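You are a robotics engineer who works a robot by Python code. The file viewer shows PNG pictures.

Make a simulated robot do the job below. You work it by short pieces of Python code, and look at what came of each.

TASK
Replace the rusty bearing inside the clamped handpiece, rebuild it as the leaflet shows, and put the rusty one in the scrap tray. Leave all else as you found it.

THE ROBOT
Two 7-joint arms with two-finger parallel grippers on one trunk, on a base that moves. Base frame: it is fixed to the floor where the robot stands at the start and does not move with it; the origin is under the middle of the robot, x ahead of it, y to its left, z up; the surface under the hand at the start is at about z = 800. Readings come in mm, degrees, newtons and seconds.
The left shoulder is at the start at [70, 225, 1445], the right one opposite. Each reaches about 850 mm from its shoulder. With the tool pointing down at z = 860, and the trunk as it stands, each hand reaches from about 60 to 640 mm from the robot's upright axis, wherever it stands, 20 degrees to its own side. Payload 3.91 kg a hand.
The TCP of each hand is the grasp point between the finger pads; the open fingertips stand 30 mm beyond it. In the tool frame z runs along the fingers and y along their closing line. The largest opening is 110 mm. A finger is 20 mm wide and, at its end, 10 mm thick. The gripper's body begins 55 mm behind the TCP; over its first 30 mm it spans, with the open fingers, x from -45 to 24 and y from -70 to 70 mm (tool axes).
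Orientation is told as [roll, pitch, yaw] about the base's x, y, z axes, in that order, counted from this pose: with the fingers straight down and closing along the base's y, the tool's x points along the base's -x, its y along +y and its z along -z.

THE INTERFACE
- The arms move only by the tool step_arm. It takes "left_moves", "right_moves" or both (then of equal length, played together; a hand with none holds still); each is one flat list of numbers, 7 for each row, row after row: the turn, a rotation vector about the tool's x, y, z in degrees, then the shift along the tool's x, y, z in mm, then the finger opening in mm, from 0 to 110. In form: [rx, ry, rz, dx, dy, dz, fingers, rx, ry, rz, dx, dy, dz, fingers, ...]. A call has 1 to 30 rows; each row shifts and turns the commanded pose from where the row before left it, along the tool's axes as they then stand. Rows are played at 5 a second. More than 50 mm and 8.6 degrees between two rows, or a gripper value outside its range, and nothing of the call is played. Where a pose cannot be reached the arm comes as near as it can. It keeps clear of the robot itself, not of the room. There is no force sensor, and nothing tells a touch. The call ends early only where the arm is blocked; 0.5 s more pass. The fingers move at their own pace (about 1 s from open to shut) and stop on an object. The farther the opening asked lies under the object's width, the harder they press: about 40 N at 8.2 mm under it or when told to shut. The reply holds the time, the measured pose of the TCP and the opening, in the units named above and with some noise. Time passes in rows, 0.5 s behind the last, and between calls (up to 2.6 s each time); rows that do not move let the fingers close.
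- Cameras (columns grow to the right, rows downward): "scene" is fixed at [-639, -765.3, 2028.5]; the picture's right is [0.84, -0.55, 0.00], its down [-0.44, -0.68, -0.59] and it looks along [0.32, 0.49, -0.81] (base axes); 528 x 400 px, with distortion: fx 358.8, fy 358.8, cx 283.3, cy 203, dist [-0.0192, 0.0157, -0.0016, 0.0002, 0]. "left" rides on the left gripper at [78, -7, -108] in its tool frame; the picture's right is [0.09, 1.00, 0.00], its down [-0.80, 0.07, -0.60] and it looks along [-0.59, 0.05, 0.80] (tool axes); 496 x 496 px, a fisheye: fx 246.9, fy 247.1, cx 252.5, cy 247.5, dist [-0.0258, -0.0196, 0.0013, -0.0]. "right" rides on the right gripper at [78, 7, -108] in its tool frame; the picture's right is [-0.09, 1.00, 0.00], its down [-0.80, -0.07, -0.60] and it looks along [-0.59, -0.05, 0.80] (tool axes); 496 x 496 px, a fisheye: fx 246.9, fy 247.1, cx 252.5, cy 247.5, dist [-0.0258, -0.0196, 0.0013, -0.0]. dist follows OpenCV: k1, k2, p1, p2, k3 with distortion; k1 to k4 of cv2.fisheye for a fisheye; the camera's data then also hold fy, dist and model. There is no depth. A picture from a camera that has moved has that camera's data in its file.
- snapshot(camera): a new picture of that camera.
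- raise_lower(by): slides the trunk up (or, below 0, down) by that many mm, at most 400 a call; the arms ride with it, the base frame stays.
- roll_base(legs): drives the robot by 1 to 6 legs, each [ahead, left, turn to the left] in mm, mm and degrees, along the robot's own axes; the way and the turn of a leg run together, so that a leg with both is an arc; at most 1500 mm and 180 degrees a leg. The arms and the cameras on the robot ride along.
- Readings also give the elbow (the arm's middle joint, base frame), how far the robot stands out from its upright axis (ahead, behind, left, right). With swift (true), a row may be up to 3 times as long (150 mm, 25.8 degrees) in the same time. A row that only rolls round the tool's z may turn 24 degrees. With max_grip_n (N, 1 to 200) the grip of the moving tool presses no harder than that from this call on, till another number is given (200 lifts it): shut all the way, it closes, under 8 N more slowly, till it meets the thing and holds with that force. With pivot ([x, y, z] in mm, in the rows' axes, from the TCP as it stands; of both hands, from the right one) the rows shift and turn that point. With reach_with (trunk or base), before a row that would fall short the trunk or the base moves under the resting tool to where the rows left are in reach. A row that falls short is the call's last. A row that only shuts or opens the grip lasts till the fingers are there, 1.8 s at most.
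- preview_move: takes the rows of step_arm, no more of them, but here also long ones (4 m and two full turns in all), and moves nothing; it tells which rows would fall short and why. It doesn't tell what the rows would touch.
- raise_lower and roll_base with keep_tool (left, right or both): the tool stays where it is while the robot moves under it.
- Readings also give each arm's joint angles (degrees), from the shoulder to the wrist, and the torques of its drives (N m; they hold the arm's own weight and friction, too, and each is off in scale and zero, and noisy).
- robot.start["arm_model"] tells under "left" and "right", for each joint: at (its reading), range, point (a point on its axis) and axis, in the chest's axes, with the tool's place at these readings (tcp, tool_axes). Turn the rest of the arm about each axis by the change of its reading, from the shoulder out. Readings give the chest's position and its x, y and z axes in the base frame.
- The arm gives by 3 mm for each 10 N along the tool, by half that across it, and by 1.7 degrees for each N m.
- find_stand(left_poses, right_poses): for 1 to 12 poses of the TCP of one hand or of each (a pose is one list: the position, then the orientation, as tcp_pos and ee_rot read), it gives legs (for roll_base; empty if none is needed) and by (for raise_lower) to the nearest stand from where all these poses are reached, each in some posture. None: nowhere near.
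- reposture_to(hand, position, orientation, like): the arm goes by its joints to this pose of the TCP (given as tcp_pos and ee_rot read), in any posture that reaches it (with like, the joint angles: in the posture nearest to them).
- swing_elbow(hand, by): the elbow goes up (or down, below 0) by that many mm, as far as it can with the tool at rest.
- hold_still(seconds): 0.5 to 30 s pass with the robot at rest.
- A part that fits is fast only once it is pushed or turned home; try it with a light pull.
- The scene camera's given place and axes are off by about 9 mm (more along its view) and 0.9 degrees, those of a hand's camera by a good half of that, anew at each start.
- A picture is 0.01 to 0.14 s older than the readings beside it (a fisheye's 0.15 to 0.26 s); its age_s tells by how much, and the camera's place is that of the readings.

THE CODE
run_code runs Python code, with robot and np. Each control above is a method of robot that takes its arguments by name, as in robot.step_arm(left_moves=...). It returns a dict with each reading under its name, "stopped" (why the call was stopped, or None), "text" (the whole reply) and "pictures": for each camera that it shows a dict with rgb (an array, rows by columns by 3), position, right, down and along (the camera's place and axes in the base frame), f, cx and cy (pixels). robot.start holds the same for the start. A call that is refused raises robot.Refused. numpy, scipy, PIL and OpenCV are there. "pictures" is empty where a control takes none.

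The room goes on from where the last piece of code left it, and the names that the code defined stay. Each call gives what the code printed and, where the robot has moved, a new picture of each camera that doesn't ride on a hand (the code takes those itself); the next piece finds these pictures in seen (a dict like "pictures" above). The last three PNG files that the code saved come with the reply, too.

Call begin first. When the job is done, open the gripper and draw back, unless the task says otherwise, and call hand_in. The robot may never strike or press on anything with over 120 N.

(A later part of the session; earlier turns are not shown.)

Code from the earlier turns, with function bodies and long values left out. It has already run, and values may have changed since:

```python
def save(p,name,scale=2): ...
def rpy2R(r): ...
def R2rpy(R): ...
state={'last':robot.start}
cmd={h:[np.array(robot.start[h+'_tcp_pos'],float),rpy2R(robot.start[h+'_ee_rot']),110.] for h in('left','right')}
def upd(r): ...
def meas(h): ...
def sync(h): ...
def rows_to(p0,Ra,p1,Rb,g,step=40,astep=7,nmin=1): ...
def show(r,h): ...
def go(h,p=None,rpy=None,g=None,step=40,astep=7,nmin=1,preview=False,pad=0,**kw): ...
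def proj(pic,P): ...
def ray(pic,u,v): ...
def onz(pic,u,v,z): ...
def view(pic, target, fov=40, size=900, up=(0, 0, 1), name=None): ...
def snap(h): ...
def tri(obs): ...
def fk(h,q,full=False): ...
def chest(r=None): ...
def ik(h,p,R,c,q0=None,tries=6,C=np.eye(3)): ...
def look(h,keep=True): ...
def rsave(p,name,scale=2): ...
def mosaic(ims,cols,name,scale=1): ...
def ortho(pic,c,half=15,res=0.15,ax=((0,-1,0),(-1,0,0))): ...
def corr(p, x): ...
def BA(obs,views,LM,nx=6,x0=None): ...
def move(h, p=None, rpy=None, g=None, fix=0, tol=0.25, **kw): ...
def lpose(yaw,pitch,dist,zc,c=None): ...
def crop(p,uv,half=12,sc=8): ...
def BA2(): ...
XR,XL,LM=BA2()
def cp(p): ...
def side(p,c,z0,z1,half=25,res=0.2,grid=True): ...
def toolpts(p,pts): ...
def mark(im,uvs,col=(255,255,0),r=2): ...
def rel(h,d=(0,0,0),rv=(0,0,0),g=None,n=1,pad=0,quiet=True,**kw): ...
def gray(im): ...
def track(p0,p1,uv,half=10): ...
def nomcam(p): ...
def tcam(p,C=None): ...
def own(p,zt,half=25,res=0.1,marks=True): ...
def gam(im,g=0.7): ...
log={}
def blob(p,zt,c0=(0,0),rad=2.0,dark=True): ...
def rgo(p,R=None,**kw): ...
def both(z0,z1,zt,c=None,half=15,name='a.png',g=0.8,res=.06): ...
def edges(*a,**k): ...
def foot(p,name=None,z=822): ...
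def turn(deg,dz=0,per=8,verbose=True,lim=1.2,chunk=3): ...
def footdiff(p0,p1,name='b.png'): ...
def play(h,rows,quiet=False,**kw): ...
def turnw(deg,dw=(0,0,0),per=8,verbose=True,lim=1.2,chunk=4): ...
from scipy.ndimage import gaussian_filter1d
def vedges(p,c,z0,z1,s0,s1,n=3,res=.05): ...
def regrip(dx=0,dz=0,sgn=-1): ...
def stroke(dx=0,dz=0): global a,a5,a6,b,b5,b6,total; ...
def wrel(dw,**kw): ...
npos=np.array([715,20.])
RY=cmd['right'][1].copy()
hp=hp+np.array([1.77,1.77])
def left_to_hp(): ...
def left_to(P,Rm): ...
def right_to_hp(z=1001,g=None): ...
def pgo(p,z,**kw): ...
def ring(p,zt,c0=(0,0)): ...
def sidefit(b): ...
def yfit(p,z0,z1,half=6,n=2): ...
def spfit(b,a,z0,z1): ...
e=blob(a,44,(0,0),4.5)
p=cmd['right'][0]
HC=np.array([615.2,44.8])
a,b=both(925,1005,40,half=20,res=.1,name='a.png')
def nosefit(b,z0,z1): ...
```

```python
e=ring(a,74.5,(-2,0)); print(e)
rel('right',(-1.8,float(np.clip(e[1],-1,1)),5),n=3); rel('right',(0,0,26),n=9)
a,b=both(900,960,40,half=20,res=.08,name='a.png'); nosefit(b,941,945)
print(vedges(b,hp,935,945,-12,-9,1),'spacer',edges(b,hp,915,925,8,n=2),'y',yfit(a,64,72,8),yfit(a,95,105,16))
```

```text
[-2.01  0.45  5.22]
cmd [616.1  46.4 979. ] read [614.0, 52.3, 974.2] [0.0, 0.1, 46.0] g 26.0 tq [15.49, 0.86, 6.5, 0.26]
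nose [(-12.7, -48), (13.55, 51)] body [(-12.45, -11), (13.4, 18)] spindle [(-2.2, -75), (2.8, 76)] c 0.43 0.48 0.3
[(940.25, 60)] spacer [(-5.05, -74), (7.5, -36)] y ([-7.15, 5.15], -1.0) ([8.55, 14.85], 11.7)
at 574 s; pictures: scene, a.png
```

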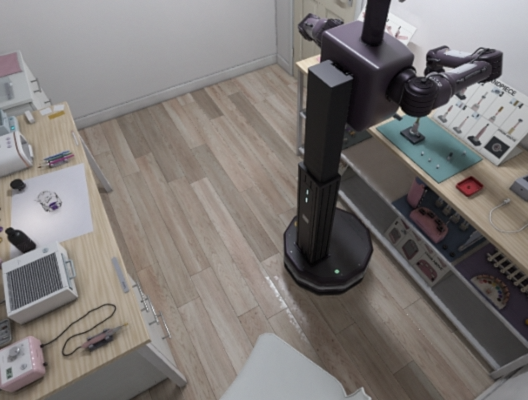

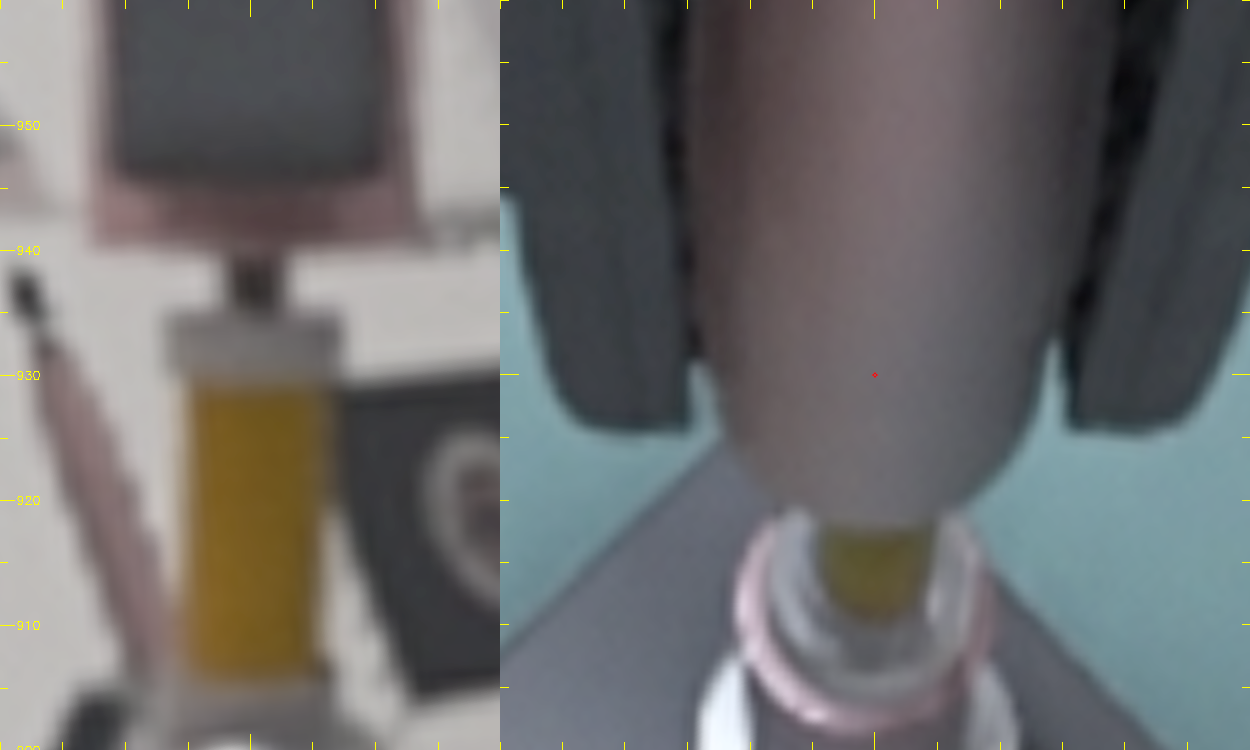

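```python
def tq(): return state['last']['right_joint torques']
def bodyy(a,zt):
    im=ortho(tcam(a),[0,0,zt],18,.05,ax=((0,-1,0),(1,0,0))).astype(float); n=im.shape[0]; c=(n-1)/2
    pr_=im[int(c-10):int(c+30)].mean(0); red=gaussian_filter1d(pr_[:,0]-pr_[:,1],4); s=-(np.arange(n)-c)*.05
    d=np.gradient(red); L=np.where(s>11)[0]; R_=np.where(s<-11)[0]
    l=s[L[d[L].argmax()]]; r_=s[R_[d[R_].argmin()]]; return round(l,2),round(r_,2),round((l+r_)/2,2)
print(bodyy(a,84),bodyy(log['stack'][1],110))
rel('right',(0,-.6,3),n=3)
a,b=both(900,960,81,half=20,res=.08,name='b.png'); nosefit(b,938,942); print(bodyy(a,81))
for d in (3,3,3,3):
    rel('right',(0,0,d),n=3); r=upd(robot.hold_still(seconds=.5)); b=snap('left'); b['hand']='left'; print(r['right_tcp_pos'],tq()[:4],vedges(b,hp,918,940,-12,-9,1))
    if tq()[0]<13.3: break
a,b=both(900,960,69,half=20,res=.08,name='a.png')
```

```text
(np.float64(12.98), np.float64(-14.52), np.float64(-0.77)) (np.float64(13.78), np.float64(-13.28), np.float64(0.25))
cmd [616.6  46.  976. ] read [614.8, 51.9, 971.4] [0.0, 0.1, 46.0] g 26.0 tq [15.69, 0.95, 5.9, 0.52]
nose [(-12.7, -61), (14.05, 49)] body [(-12.6, -11), (13.3, 19)] spindle [(-5.65, -13), (-2.5, -12)] c 0.68 0.35 -4.08
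(np.float64(13.62), np.float64(-14.23), np.float64(-0.3))
[614.4, 52.1, 968.5] [15.67, 0.86, 6.05, 0.25] [(933.6, 58)]
[612.8, 53.3, 964.8] [15.18, 1.0, 6.19, 0.15] [(930.65, 58)]
[614.7, 53.5, 961.8] [15.25, 0.7, 6.39, 0.33] [(928.2, 38)]
[613.8, 52.5, 959.8] [15.36, 0.89, 5.96, 0.81] [(929.6, 36)]
cmd [616.6  46.  964. ] read [613.9, 52.5, 959.9] [0.0, 0.1, 46.0] g 26.0 tq [15.03, 0.67, 5.83, 0.55]
at 581 s; pictures: scene, b.png, a.png
```

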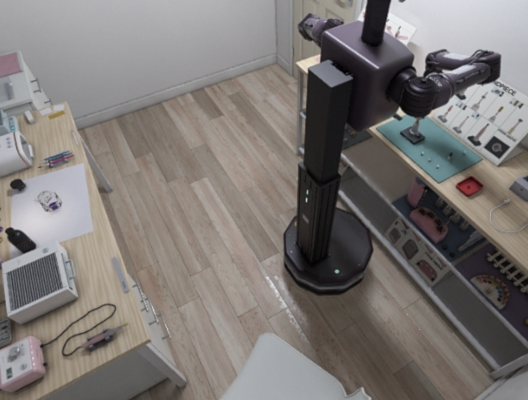

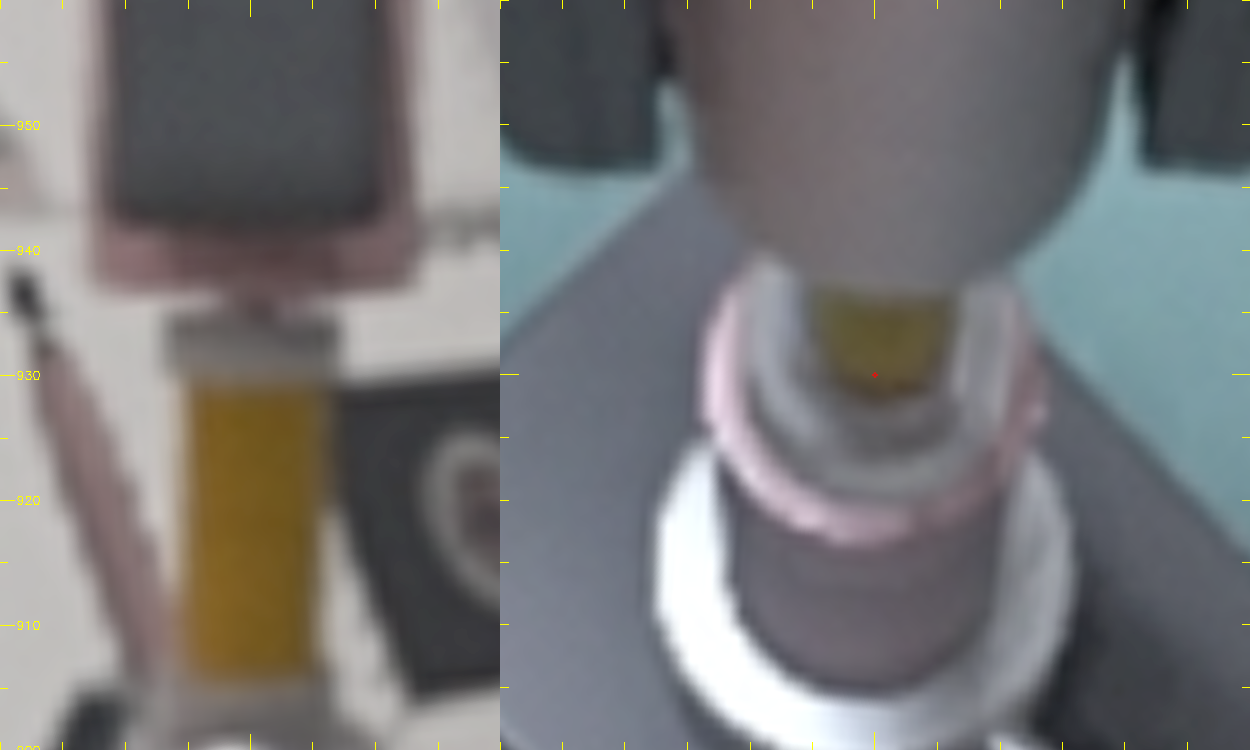

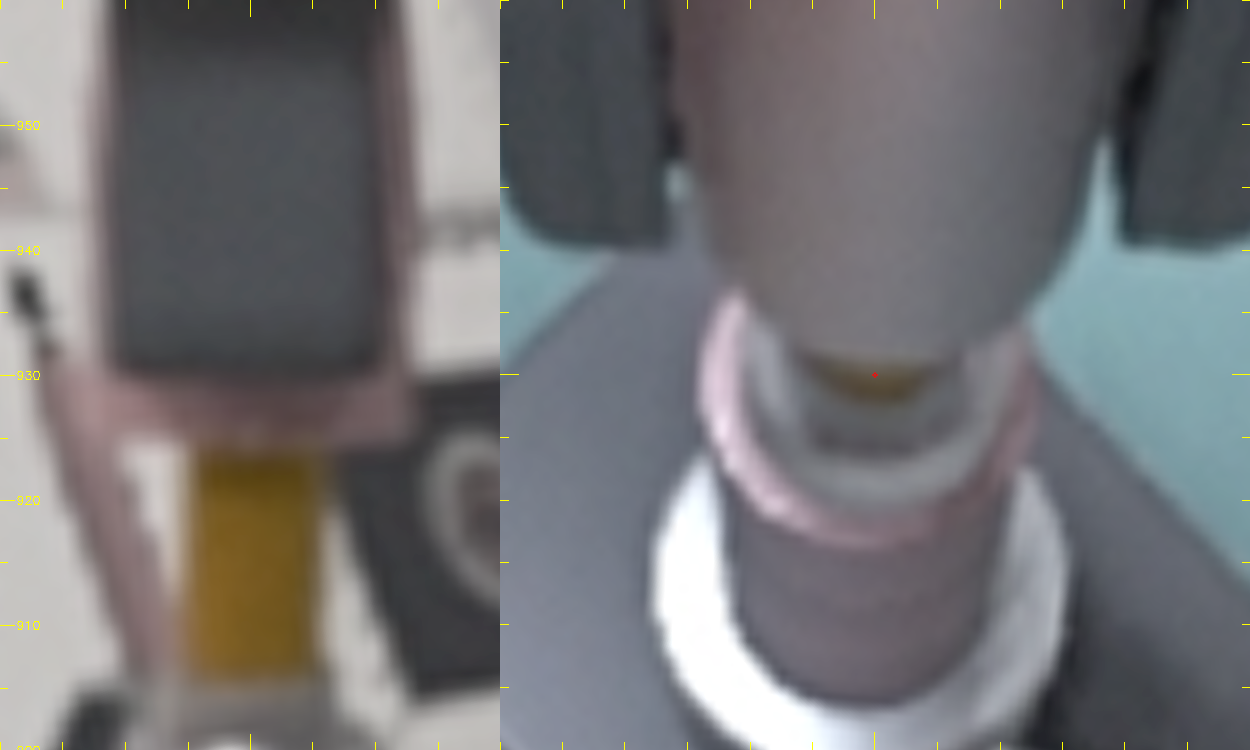

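```python
for d in (3,3,3,3,3,3,3):
    rel('right',(0,0,d),n=3); r=upd(robot.hold_still(seconds=.5)); b=snap('left'); b['hand']='left'; print(cmd['right'][0][2].round(1),r['right_tcp_pos'],tq()[:4],vedges(b,hp,900,930,-6,6,2))
    if tq()[0]<13.5: break
a,b=both(880,930,48,half=20,res=.07,name='a.png'); nosefit(b,905,909)
```

```text
961.0 [613.4, 51.3, 955.3] [15.77, 0.76, 6.08, 0.46] [(905.55, 25), (900.4, 51)]
958.0 [613.8, 52.5, 952.8] [15.7, 0.21, 6.2, 0.33] [(905.6, 20), (900.4, 40)]
955.0 [614.8, 53.6, 950.2] [15.42, 0.99, 6.04, 0.41] [(905.6, 26), (900.4, 35)]
952.0 [614.3, 53.3, 947.6] [15.69, 0.67, 6.15, 0.8] [(905.85, 26), (900.4, 28)]
949.0 [614.3, 53.3, 943.9] [15.73, 0.63, 5.91, 0.65] [(907.85, -14), (905.35, 17)]
946.0 [614.7, 53.3, 942.7] [15.32, 0.49, 5.57, 1.04] [(909.35, 16), (900.45, 22)]
943.0 [614.4, 52.5, 939.2] [15.34, 0.78, 5.96, 0.54] [(906.35, 14), (900.4, 15)]
cmd [616.6  46.  943. ] read [614.4, 52.5, 939.2] [0.0, 0.1, 46.0] g 26.0 tq [15.57, 0.38, 6.2, 0.63]
nose [(-13.05, -56), (-12.05, -49)] body [(-12.5, -13), (13.4, 23)] spindle [(-5.6, -1), (3.8, 1)] c -12.55 0.45 -0.9
at 592 s; pictures: scene, a.png
```

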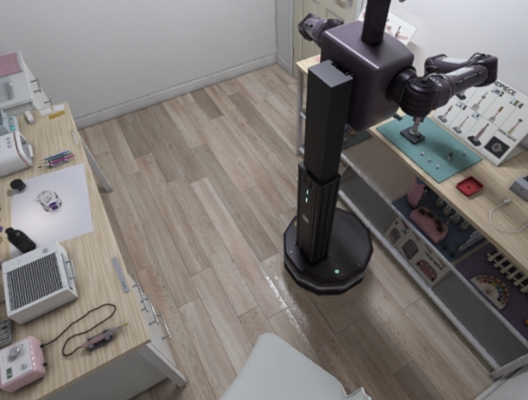

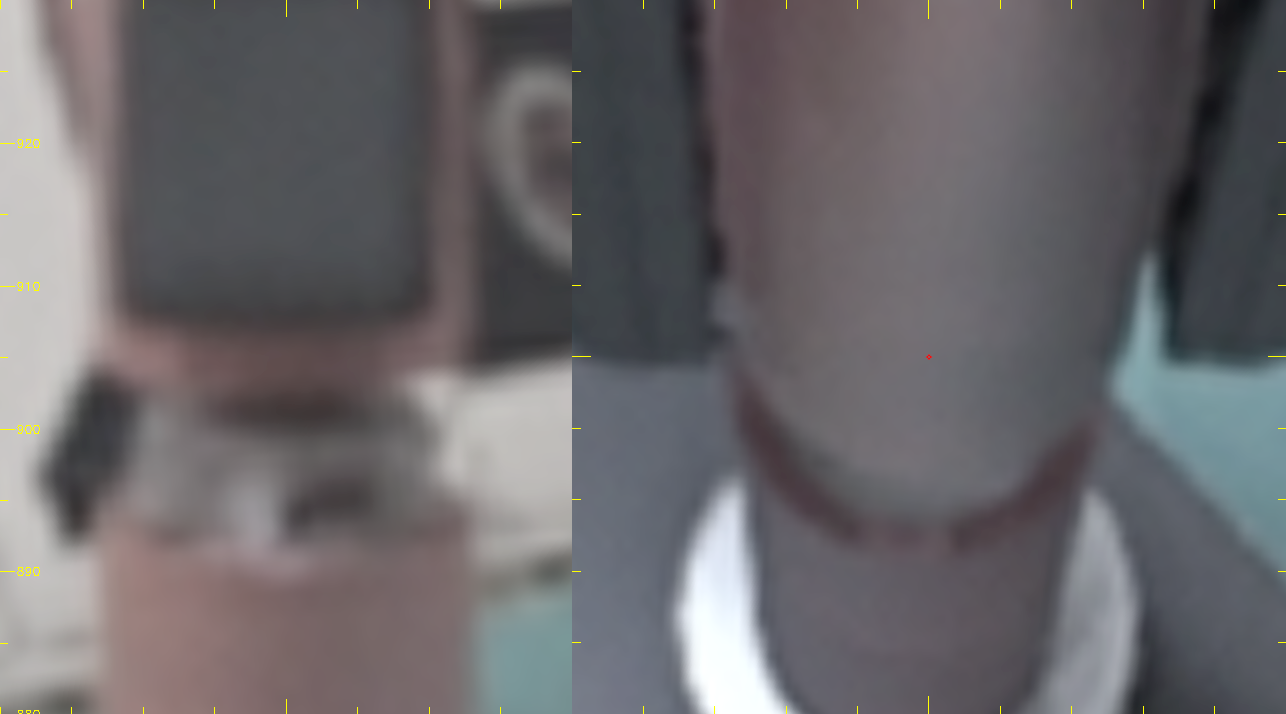

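```python
for d in (2,2,1.5,1.5,1):
    rel('right',(0,0,d),n=2); r=upd(robot.hold_still(seconds=.5)); b=snap('left'); b['hand']='left'; print(cmd['right'][0][2].round(1),r['right_tcp_pos'],tq()[:4],vedges(b,hp,922,936,-6,6,2))
    if tq()[0]<13.8: break
a,b=both(880,930,-28,half=20,res=.07,name='a.png')
```

```text
941.0 [615.6, 52.6, 937.7] [15.29, 0.83, 5.59, 1.27] [(931.35, 8), (930.65, 7)]
939.0 [616.0, 52.2, 935.0] [15.48, 0.44, 6.25, 0.76] [(935.1, -8), (934.4, -9)]
937.5 [613.4, 53.2, 932.0] [16.01, 0.98, 5.94, 0.1] [(932.4, -10), (924.1, 7)]
936.0 [613.5, 53.2, 932.0] [15.09, 1.12, 5.61, -0.05] [(932.4, -11), (924.3, 6)]
935.0 [613.5, 53.2, 932.0] [14.17, 0.61, 5.24, -0.01] [(932.25, -10), (926.4, 6)]
cmd [616.6  46.  935. ] read [613.5, 53.3, 932.0] [0.0, 0.1, 46.0] g 26.0 tq [14.68, 1.23, 5.43, -0.14]
at 598 s; pictures: scene, a.png
```

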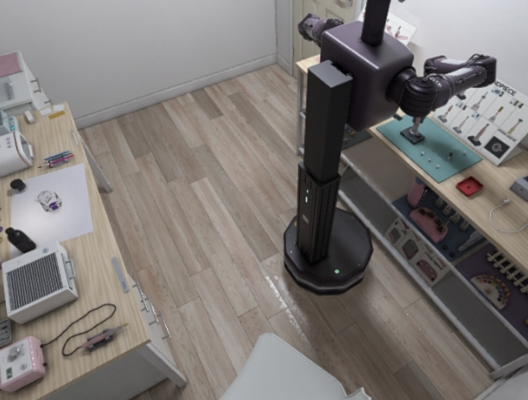

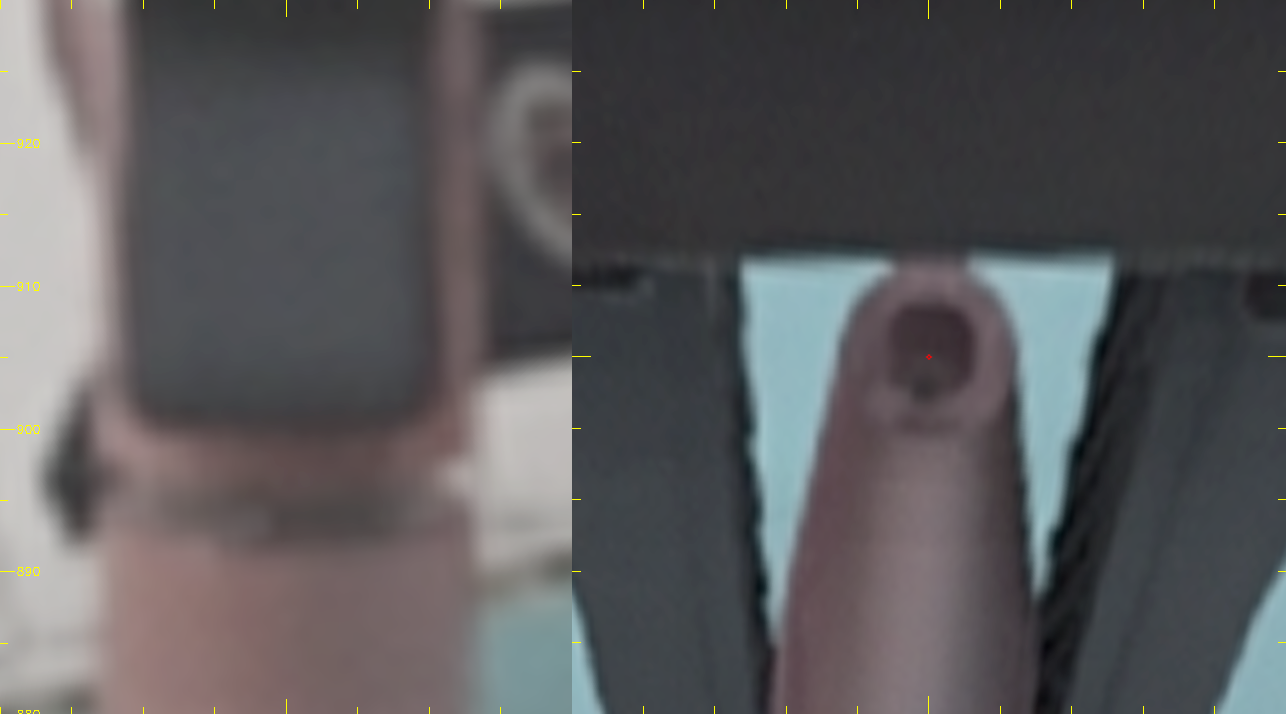

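```python
bF=b
turnw(-35,(0,0,-.15),per=6,chunk=3); tin=35
def gap(b): return vedges(b,hp,887,899,-7,5,3)
def regrip225(deg=180,dw=(0,-.5,0)):
    rel('right',(0,0,-1.5)); rel('right',g=44,pad=3)
    turnw(deg,dw,per=15,chunk=15,verbose=False)
    a=look('right',False); b=snap('left'); b['hand']='left'
    return a,b
a,b=regrip225(215)
a,b=both(880,930,-28,half=20,res=.07,name='a.png'); print(blob(a,-28,(0,0),4.2),edges(b,hp,903,910,18,n=4),edges(b,hp,876,886,18,n=2),R2rpy(cmd['right'][1]),state['last']['right_joint angles'])
```

```text
[0.0, 0.3, 28.3] [613.8, 53.0, 931.9] [13.04, 1.14, 5.16, 0.8, 0.49, -0.55, 0.32] 134.9 26.0
[-0.1, 0.0, 11.2] [613.8, 52.7, 931.9] [12.87, -0.26, 5.03, 1.12, 0.65, -0.18, 0.27] 150.2 26.0
cmd [616.6  45.5 936.4] read [615.0, 52.6, 931.1] [0.3, -0.1, -134.2] g 44.0 tq [15.64, 1.38, 4.79, -0.05]
[-4.67 -0.09] [(-13.0, -74), (9.15, -9), (11.2, 24), (13.9, -19)] [(-12.35, -12), (13.45, 28)] [   0.     0.  -134.1] [95.7, -0.9, -128.1, 79.6, -53.3, 11.8, -53.5]
at 607 s; pictures: scene, a.png
```

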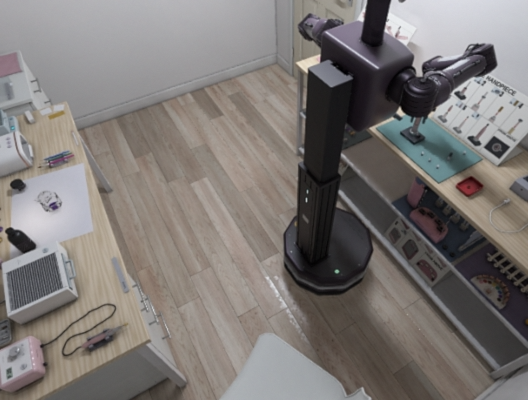

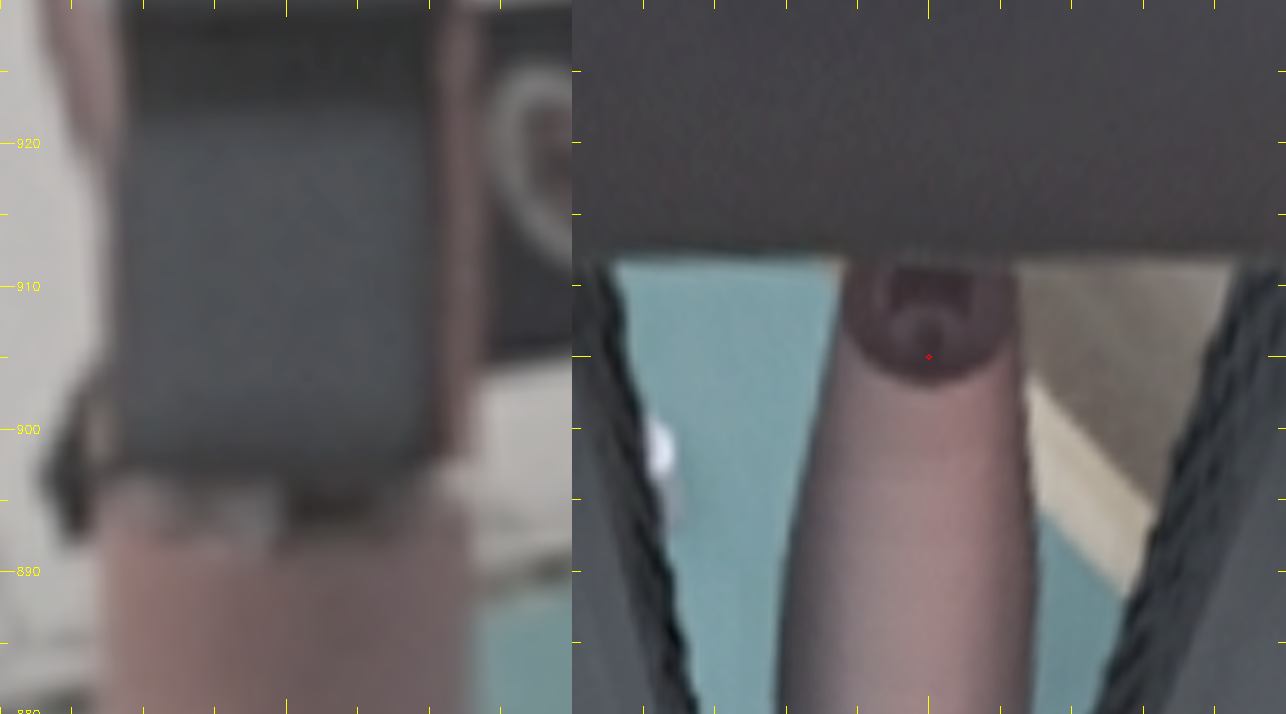

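```python
rel('right',(-1.2,-.1,-1)); rel('right',g=0,pad=2,max_grip_n=40)
a,b=both(880,930,-28,half=20,res=.07,name='b.png'); print(gap(b)); bs=b
rel('right',(0,0,1.5))
ok=turnw(-180,(0,.5,-.75),per=7.5,chunk=6,lim=.65); tin+=180; print(ok)
a,b=both(880,930,-28,half=20,res=.07,name='a.png'); print(gap(b)); footdiff(bF,b,'c.png')
```

```text
cmd [615.7  44.7 937.4] read [614.3, 53.5, 931.8] [0.2, 0.1, -134.1] g 25.2 tq [14.71, 0.1, 5.57, -0.07]
[(898.7, 8), (895.6, -6), (891.75, 21)]
[0.2, 0.1, -179.0] [614.1, 52.6, 932.4] [12.35, 0.34, 5.23, 0.87, -0.39, 0.15, 0.28] -15.0 25.2
[0.1, 0.1, 136.1] [614.0, 52.1, 932.2] [13.02, -0.19, 5.73, 1.51, 0.27, 0.08, 0.29] 25.2 25.2
[0.1, 0.3, 90.9] [614.0, 52.0, 932.2] [14.28, -1.18, 6.87, 1.88, 0.55, -0.21, 0.21] 66.2 25.2
[-0.1, 0.3, 45.8] [613.5, 52.3, 932.0] [15.2, -0.4, 7.3, 2.49, 0.91, -0.48, 0.33] 111.1 25.2
True
cmd [615.7  45.2 935.1] read [613.5, 52.3, 932.0] [-0.1, 0.3, 45.7] g 25.2 tq [14.82, -1.34, 6.25, 2.0]
[(898.6, 18), (894.45, -6), (891.55, 24)]
at 616 s; pictures: scene, b.png, a.png, c.png
```

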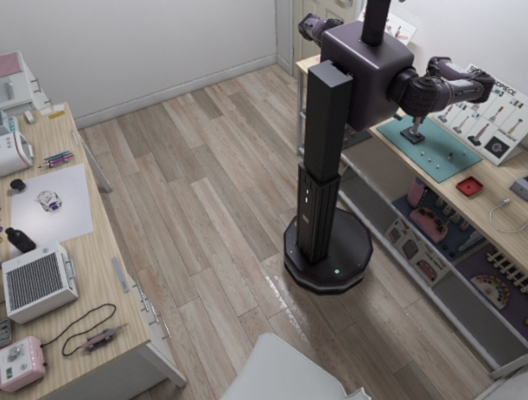

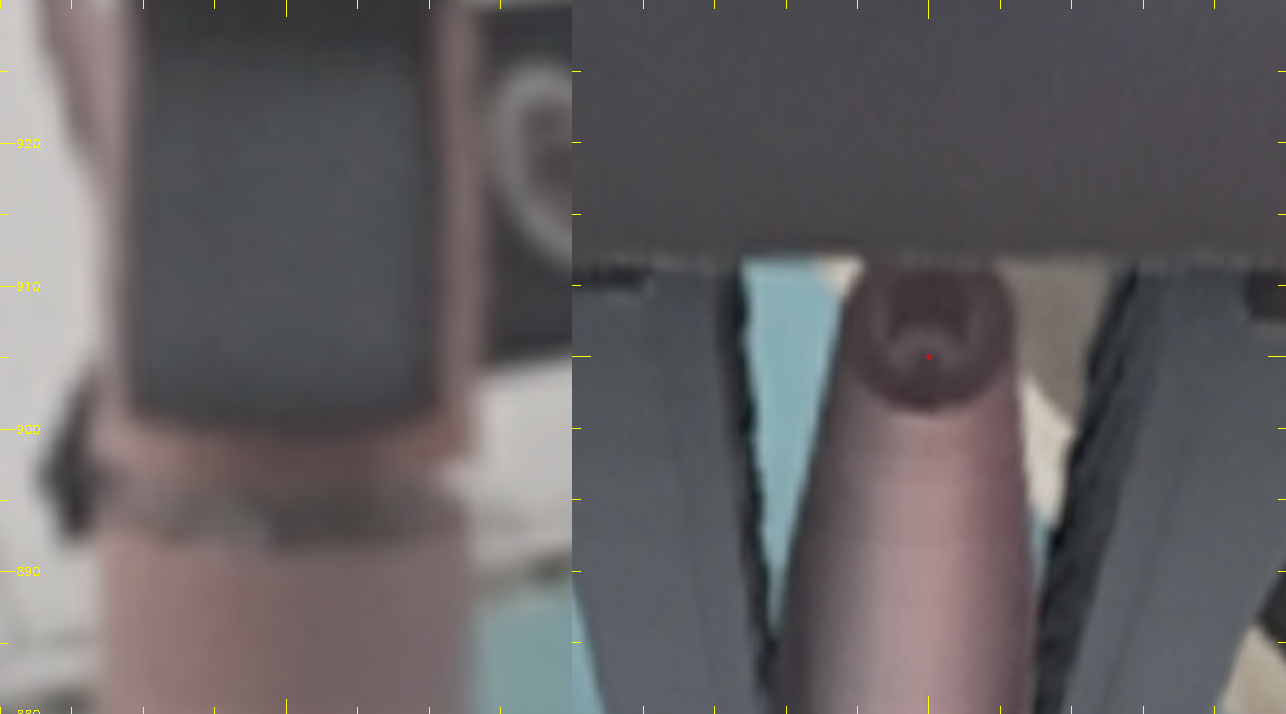

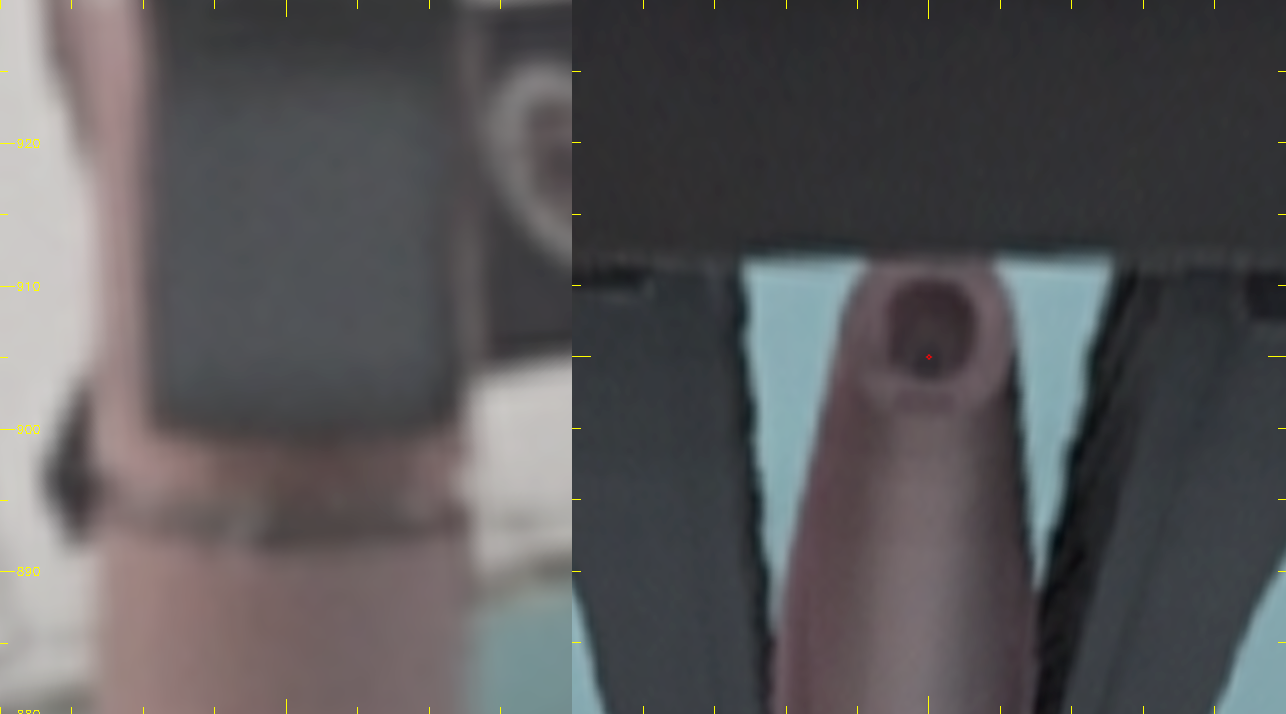

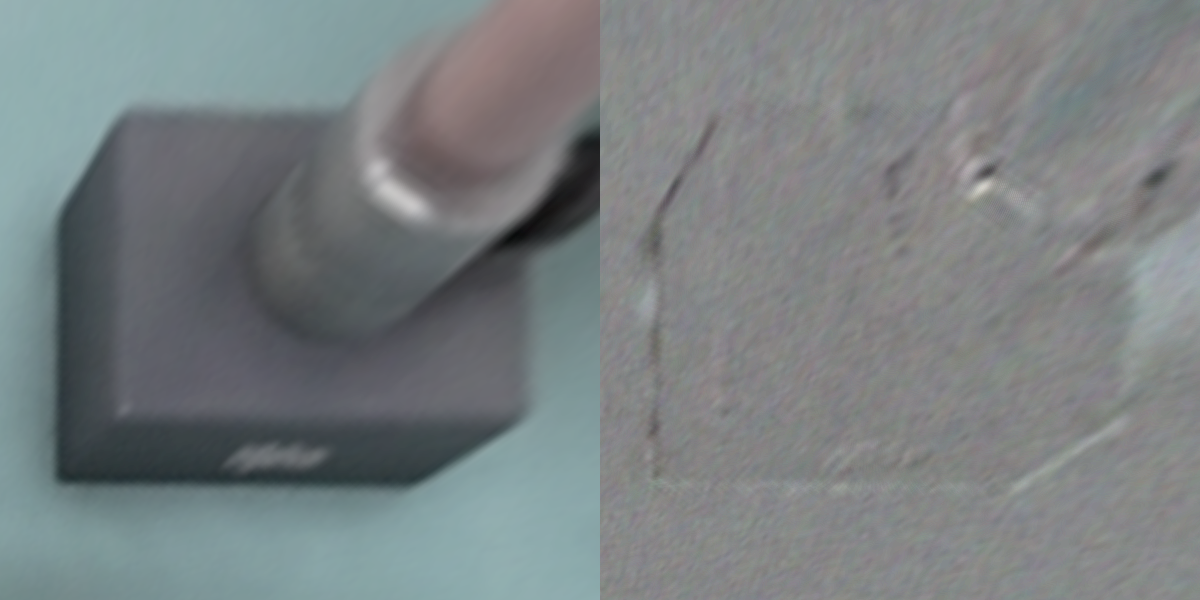

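```python
def tstroke(deg=180,lim=.6):
    global tin,a,b
    regrip225(180)
    a=look('right',False); y=yfit(a,0,10,16); print('y',y,cmd['right'][0].round(1))
    rel('right',(0,float(np.clip(y[1],-1,1))*.7 if abs(y[1])>.5 else 0,-.7)); rel('right',g=0,pad=2,max_grip_n=40)
    rel('right',(0,0,1.3))
    ok=turnw(-deg,(0,.5*deg/180,-1.4*deg/180),per=7.5,chunk=3,lim=lim,verbose=False); tin+=deg
    a,b=both(880,930,-28,half=20,res=.07,name='a.png'); print(ok,tin,tq(),gap(b))
    return ok
if tstroke(): tstroke()
footdiff(bF,b,'c.png')
```

```text
y ([-12.95, 12.5], -0.22) [615.7  44.7 936.6]
cmd [615.7  45.2 934.6] read [613.5, 51.7, 933.4] [0.0, 0.2, 46.3] g 25.3 tq [12.64, -0.06, 3.75, 1.78]
True 395 [12.64, -0.06, 3.75, 1.78, 0.32, -0.29, 0.25] [(896.0, 18), (893.2, -22), (890.7, 24)]
y ([-12.2, 13.5], 0.65) [615.7  44.7 936.1]
cmd [616.   44.9 934.1] read [612.9, 52.1, 931.9] [0.0, 0.1, 46.1] g 25.8 tq [13.49, 0.31, 4.5, 1.33]
True 575 [13.49, 0.31, 4.5, 1.33, 0.06, -0.23, 0.23] [(897.45, 16), (892.4, -8), (890.6, 21)]
at 649 s; pictures: scene, a.png, c.png
```

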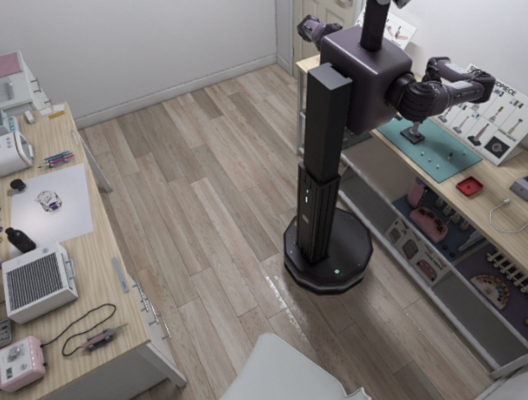

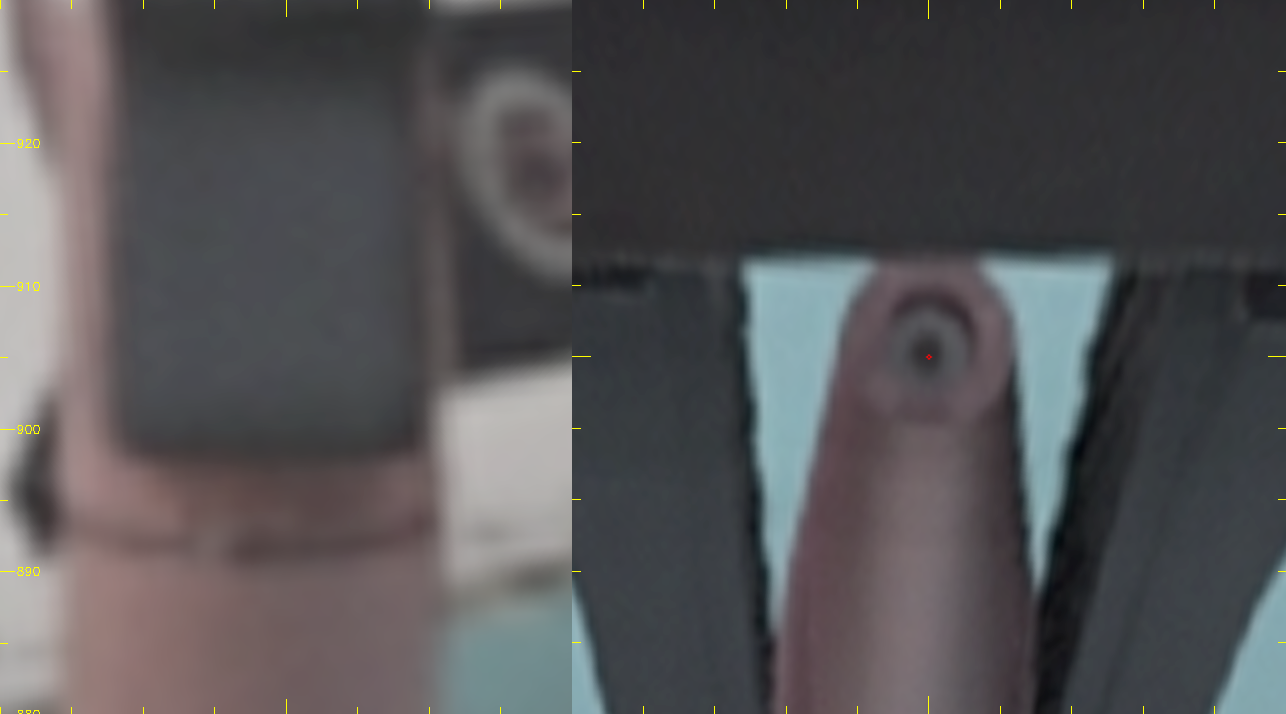

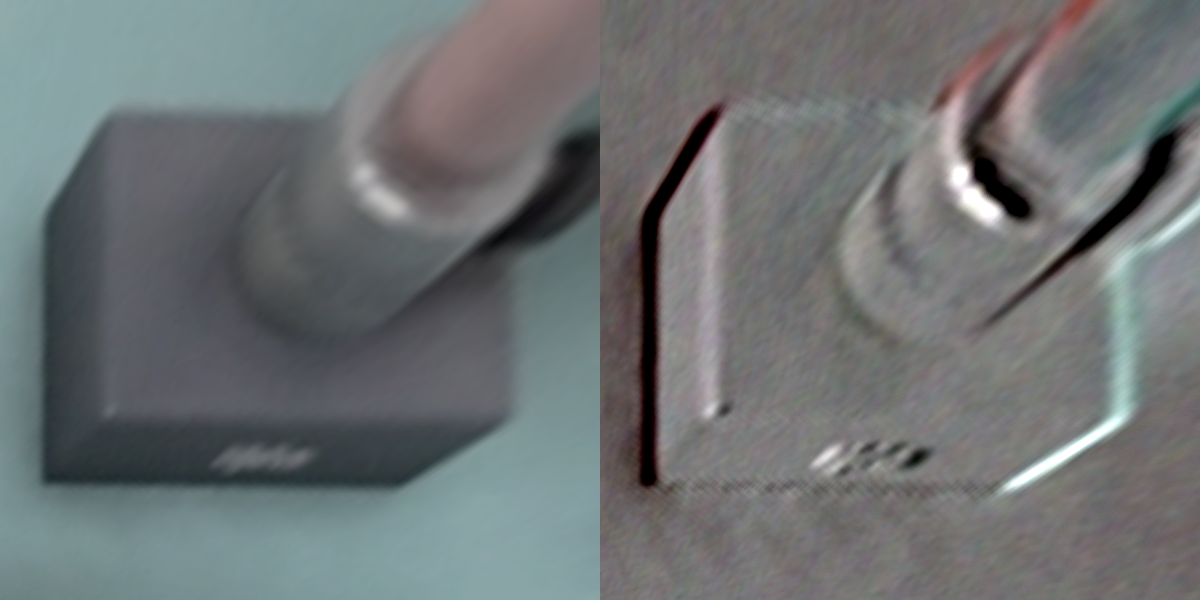

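```python
print(state['last']['chest position'],state['last']['left_tcp_pos'],state['last']['robot x, y, heading'])
for nm,P_ in dict(matD=LM['matD'],hole=LM['hole'],pN=LM['brg'],foot=[575,100,822]).items():
    print(nm,track(bF,b,proj(cp(bF),P_)[0],10),(proj(cp(b),P_)-proj(cp(bF),P_))[0].round(2))
bF2=b
tstroke(); footdiff(bF2,b,'c.png')
```

```text
[145.0, 40.8, 1325.3] [537.6, 132.2, 964.8] [140.8, 38.8, 0.0]
matD [0. 0.] [-2.2   0.19]
hole [0.125 0.   ] [-0.89  0.62]
pN [0.125 0.   ] [-0.96  0.93]
foot [0.375 0.125] [-2.69  1.39]
y ([-13.75, 12.05], -0.85) [616.   44.4 935.6]
cmd [615.6  45.3 933.6] read [614.3, 50.8, 930.6] [0.0, 0.2, 45.8] g 25.4 tq [12.8, -0.45, 4.76, 1.84]
True 755 [12.8, -0.45, 4.76, 1.84, 0.22, -0.18, 0.23] [(898.7, -3), (897.05, 16), (892.0, 21)]
at 665 s; pictures: scene, a.png, c.png
```

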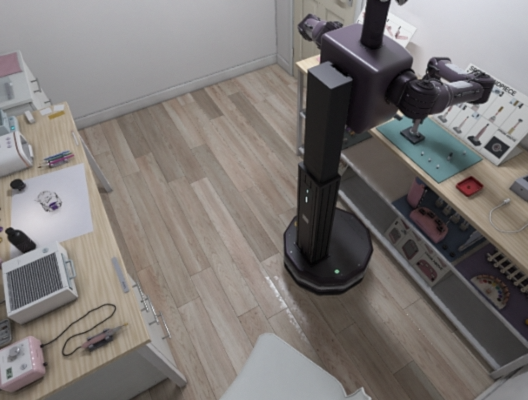

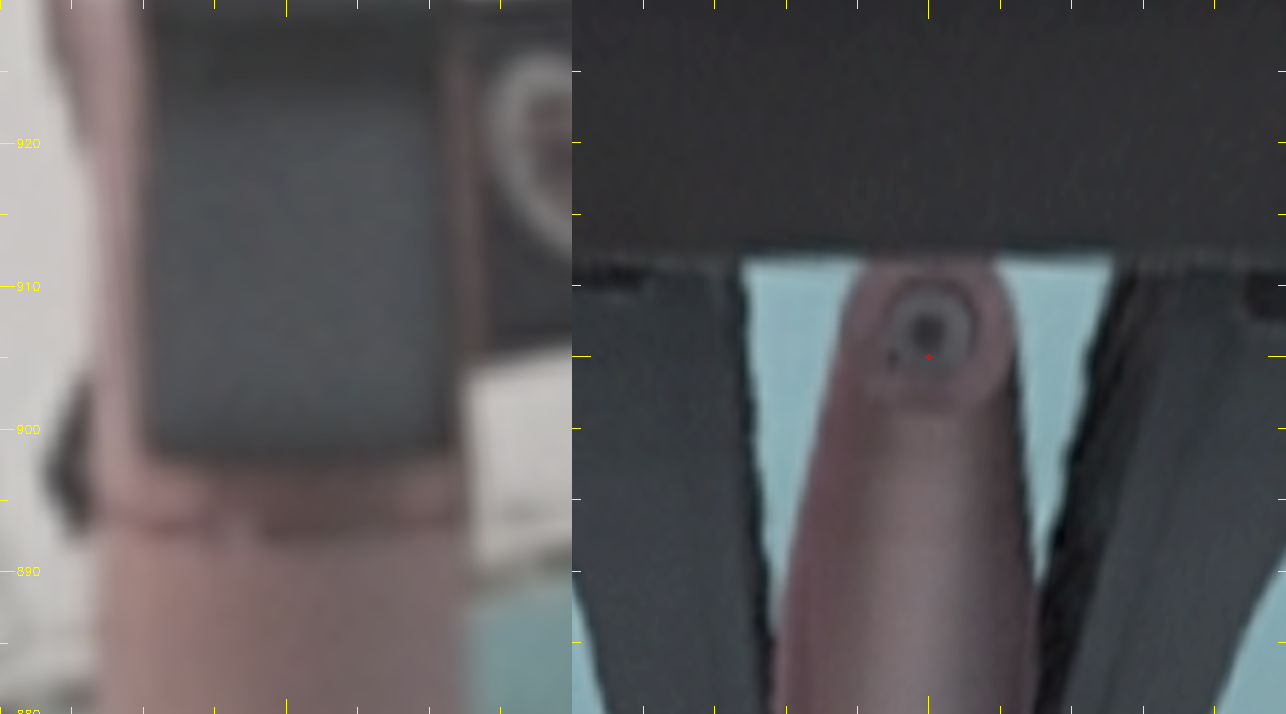

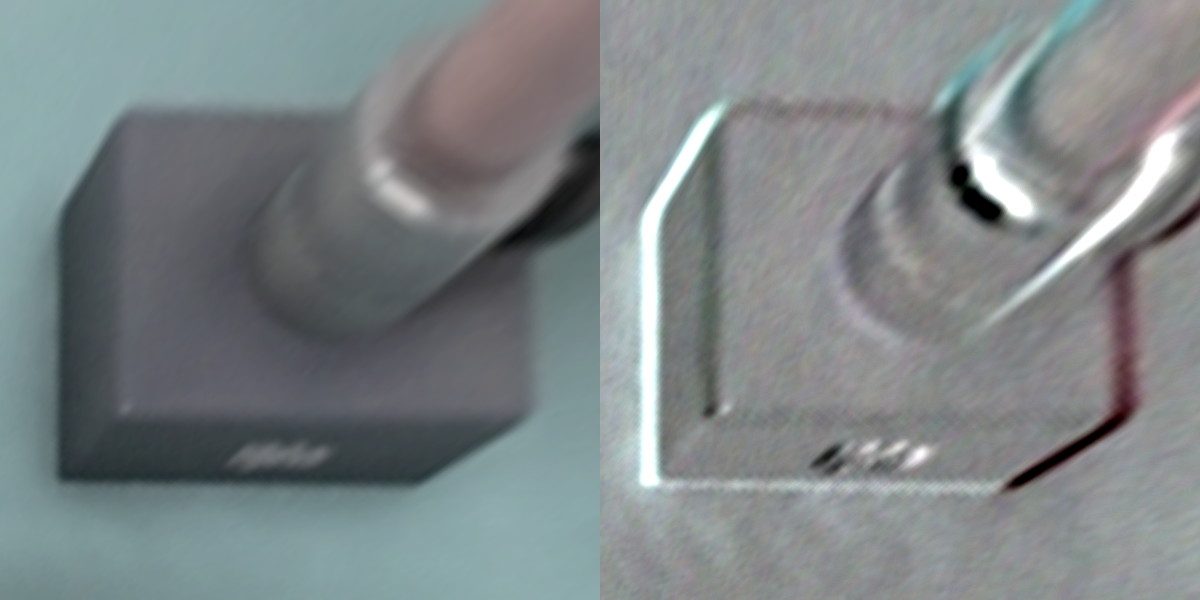

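```python
def footpx(p0,p1):
    return [track(p0,p1,proj(cp(p0),P_)[0],7).tolist() for P_ in ([577,104,806],[576,45,814],LM['matD'])]
regrip225(180); a=look('right',False); y=yfit(a,0,10,16); print(y)
rel('right',(-.4,float(np.clip(y[1],-1,1))*.7 if abs(y[1])>.5 else 0,-1.7)); rel('right',g=0,pad=2,max_grip_n=40); rel('right',(0,0,1.5))
look('right',False); bT=snap('left'); bT['hand']='left'
done=0
while done<180:
    st=10 if done<80 else 5
    turnw(-st,(0,.5*st/180,-1.4*st/180),per=5,chunk=2,verbose=False,lim=5); done+=st
    b=snap('left'); b['hand']='left'; fp=footpx(bT,b); t7=tq()[6]
    print(done,state['last']['right_ee_rot'][2],round(R2rpy(cmd['right'][1])[2],1),t7,tq()[0],fp)
    if t7>.55 or np.abs(np.array(fp[0])-fp[2]).max()>1.4: break
tin+=done
a,b=both(880,930,-28,half=20,res=.07,name='a.png')
```

```text
([-13.0, 13.1], 0.05)
10 -144.2 -144.1 0.24 14.01 [[0.375, 0.0], [0.25, -0.125], [0.375, -0.125]]
20 -154.0 -154.1 0.23 14.27 [[0.0, -0.125], [0.125, -0.125], [0.125, 0.0]]
30 -163.8 -164.1 0.3 13.89 [[0.0, 0.0], [0.0, 0.0], [0.0, 0.0]]
40 -174.1 -174.1 0.38 13.75 [[0.0, 0.0], [0.125, 0.0], [0.0, 0.0]]
50 175.8 175.9 0.29 13.43 [[-0.25, 0.125], [-0.125, 0.0], [0.0, 0.0]]
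60 166.2 165.9 0.25 13.31 [[0.125, 0.0], [0.0, 0.0], [0.125, 0.0]]
70 156.1 155.9 0.32 13.69 [[0.125, 0.0], [0.25, 0.0], [0.125, 0.125]]
80 145.9 145.9 0.29 13.68 [[0.0, 0.0], [0.0, 0.0], [0.0, -0.125]]
85 140.8 140.9 0.33 13.82 [[0.0, 0.0], [0.0, 0.0], [0.0, 0.0]]
90 136.2 135.9 0.24 13.95 [[0.0, 0.0], [0.0, 0.0], [0.0, 0.0]]
95 131.1 130.9 0.22 13.79 [[0.0, 0.0], [0.0, 0.0], [0.0, 0.0]]
100 125.9 125.9 0.21 13.51 [[0.125, 0.0], [0.0, 0.0], [0.125, 0.0]]
105 121.3 120.9 0.24 13.39 [[0.0, 0.0], [0.0, 0.0], [0.0, 0.0]]
110 116.1 115.9 0.3 13.77 [[0.0, 0.0], [0.0, 0.0], [0.0, 0.0]]
115 110.9 110.9 0.28 14.43 [[0.125, 0.0], [0.0, 0.0], [0.0, 0.0]]
120 106.0 105.9 0.18 13.75 [[-0.25, 0.0], [-0.25, -0.125], [-0.125, -0.125]]
125 100.7 100.9 0.22 13.14 [[0.0, 0.25], [-0.125, 0.25], [0.0, 0.125]]
130 95.9 95.9 0.24 13.81 [[0.25, 0.0], [0.0, 0.0], [0.0, 0.0]]
135 91.0 90.9 0.22 13.96 [[0.0, -0.125], [-0.125, 0.0], [0.0, 0.0]]
140 86.0 85.9 0.26 14.06 [[-0.375, 0.125], [-0.25, 0.125], [0.0, 0.125]]
145 80.8 80.9 0.22 13.88 [[0.125, 0.0], [-0.125, 0.0], [0.0, 0.0]]
150 76.2 75.9 0.23 14.08 [[0.25, 0.0], [0.0, 0.0], [0.0, 0.125]]
155 71.3 70.9 0.25 14.76 [[0.0, -0.125], [-0.375, 0.0], [0.0, -0.125]]
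160 65.8 65.9 0.29 13.8 [[0.0, 0.25], [-0.125, 0.25], [0.0, 0.25]]
165 60.9 60.9 0.23 12.52 [[0.0, 0.0], [-0.125, 0.0], [0.0, 0.0]]
170 55.9 55.9 0.25 12.53 [[-0.125, 0.125], [-0.125, 0.125], [0.0, 0.125]]
175 50.9 50.9 0.2 13.19 [[0.25, 0.25], [0.125, 0.25], [0.25, 0.25]]
180 46.1 45.9 0.28 13.55 [[-0.375, -0.125], [-0.5, -0.125], [0.0, -0.125]]
cmd [615.3  45.  933.9] read [614.0, 51.8, 929.7] [-0.1, 0.1, 46.1] g 25.4 tq [14.04, 0.0, 5.43, 2.66]
at 691 s; pictures: scene, a.png
```

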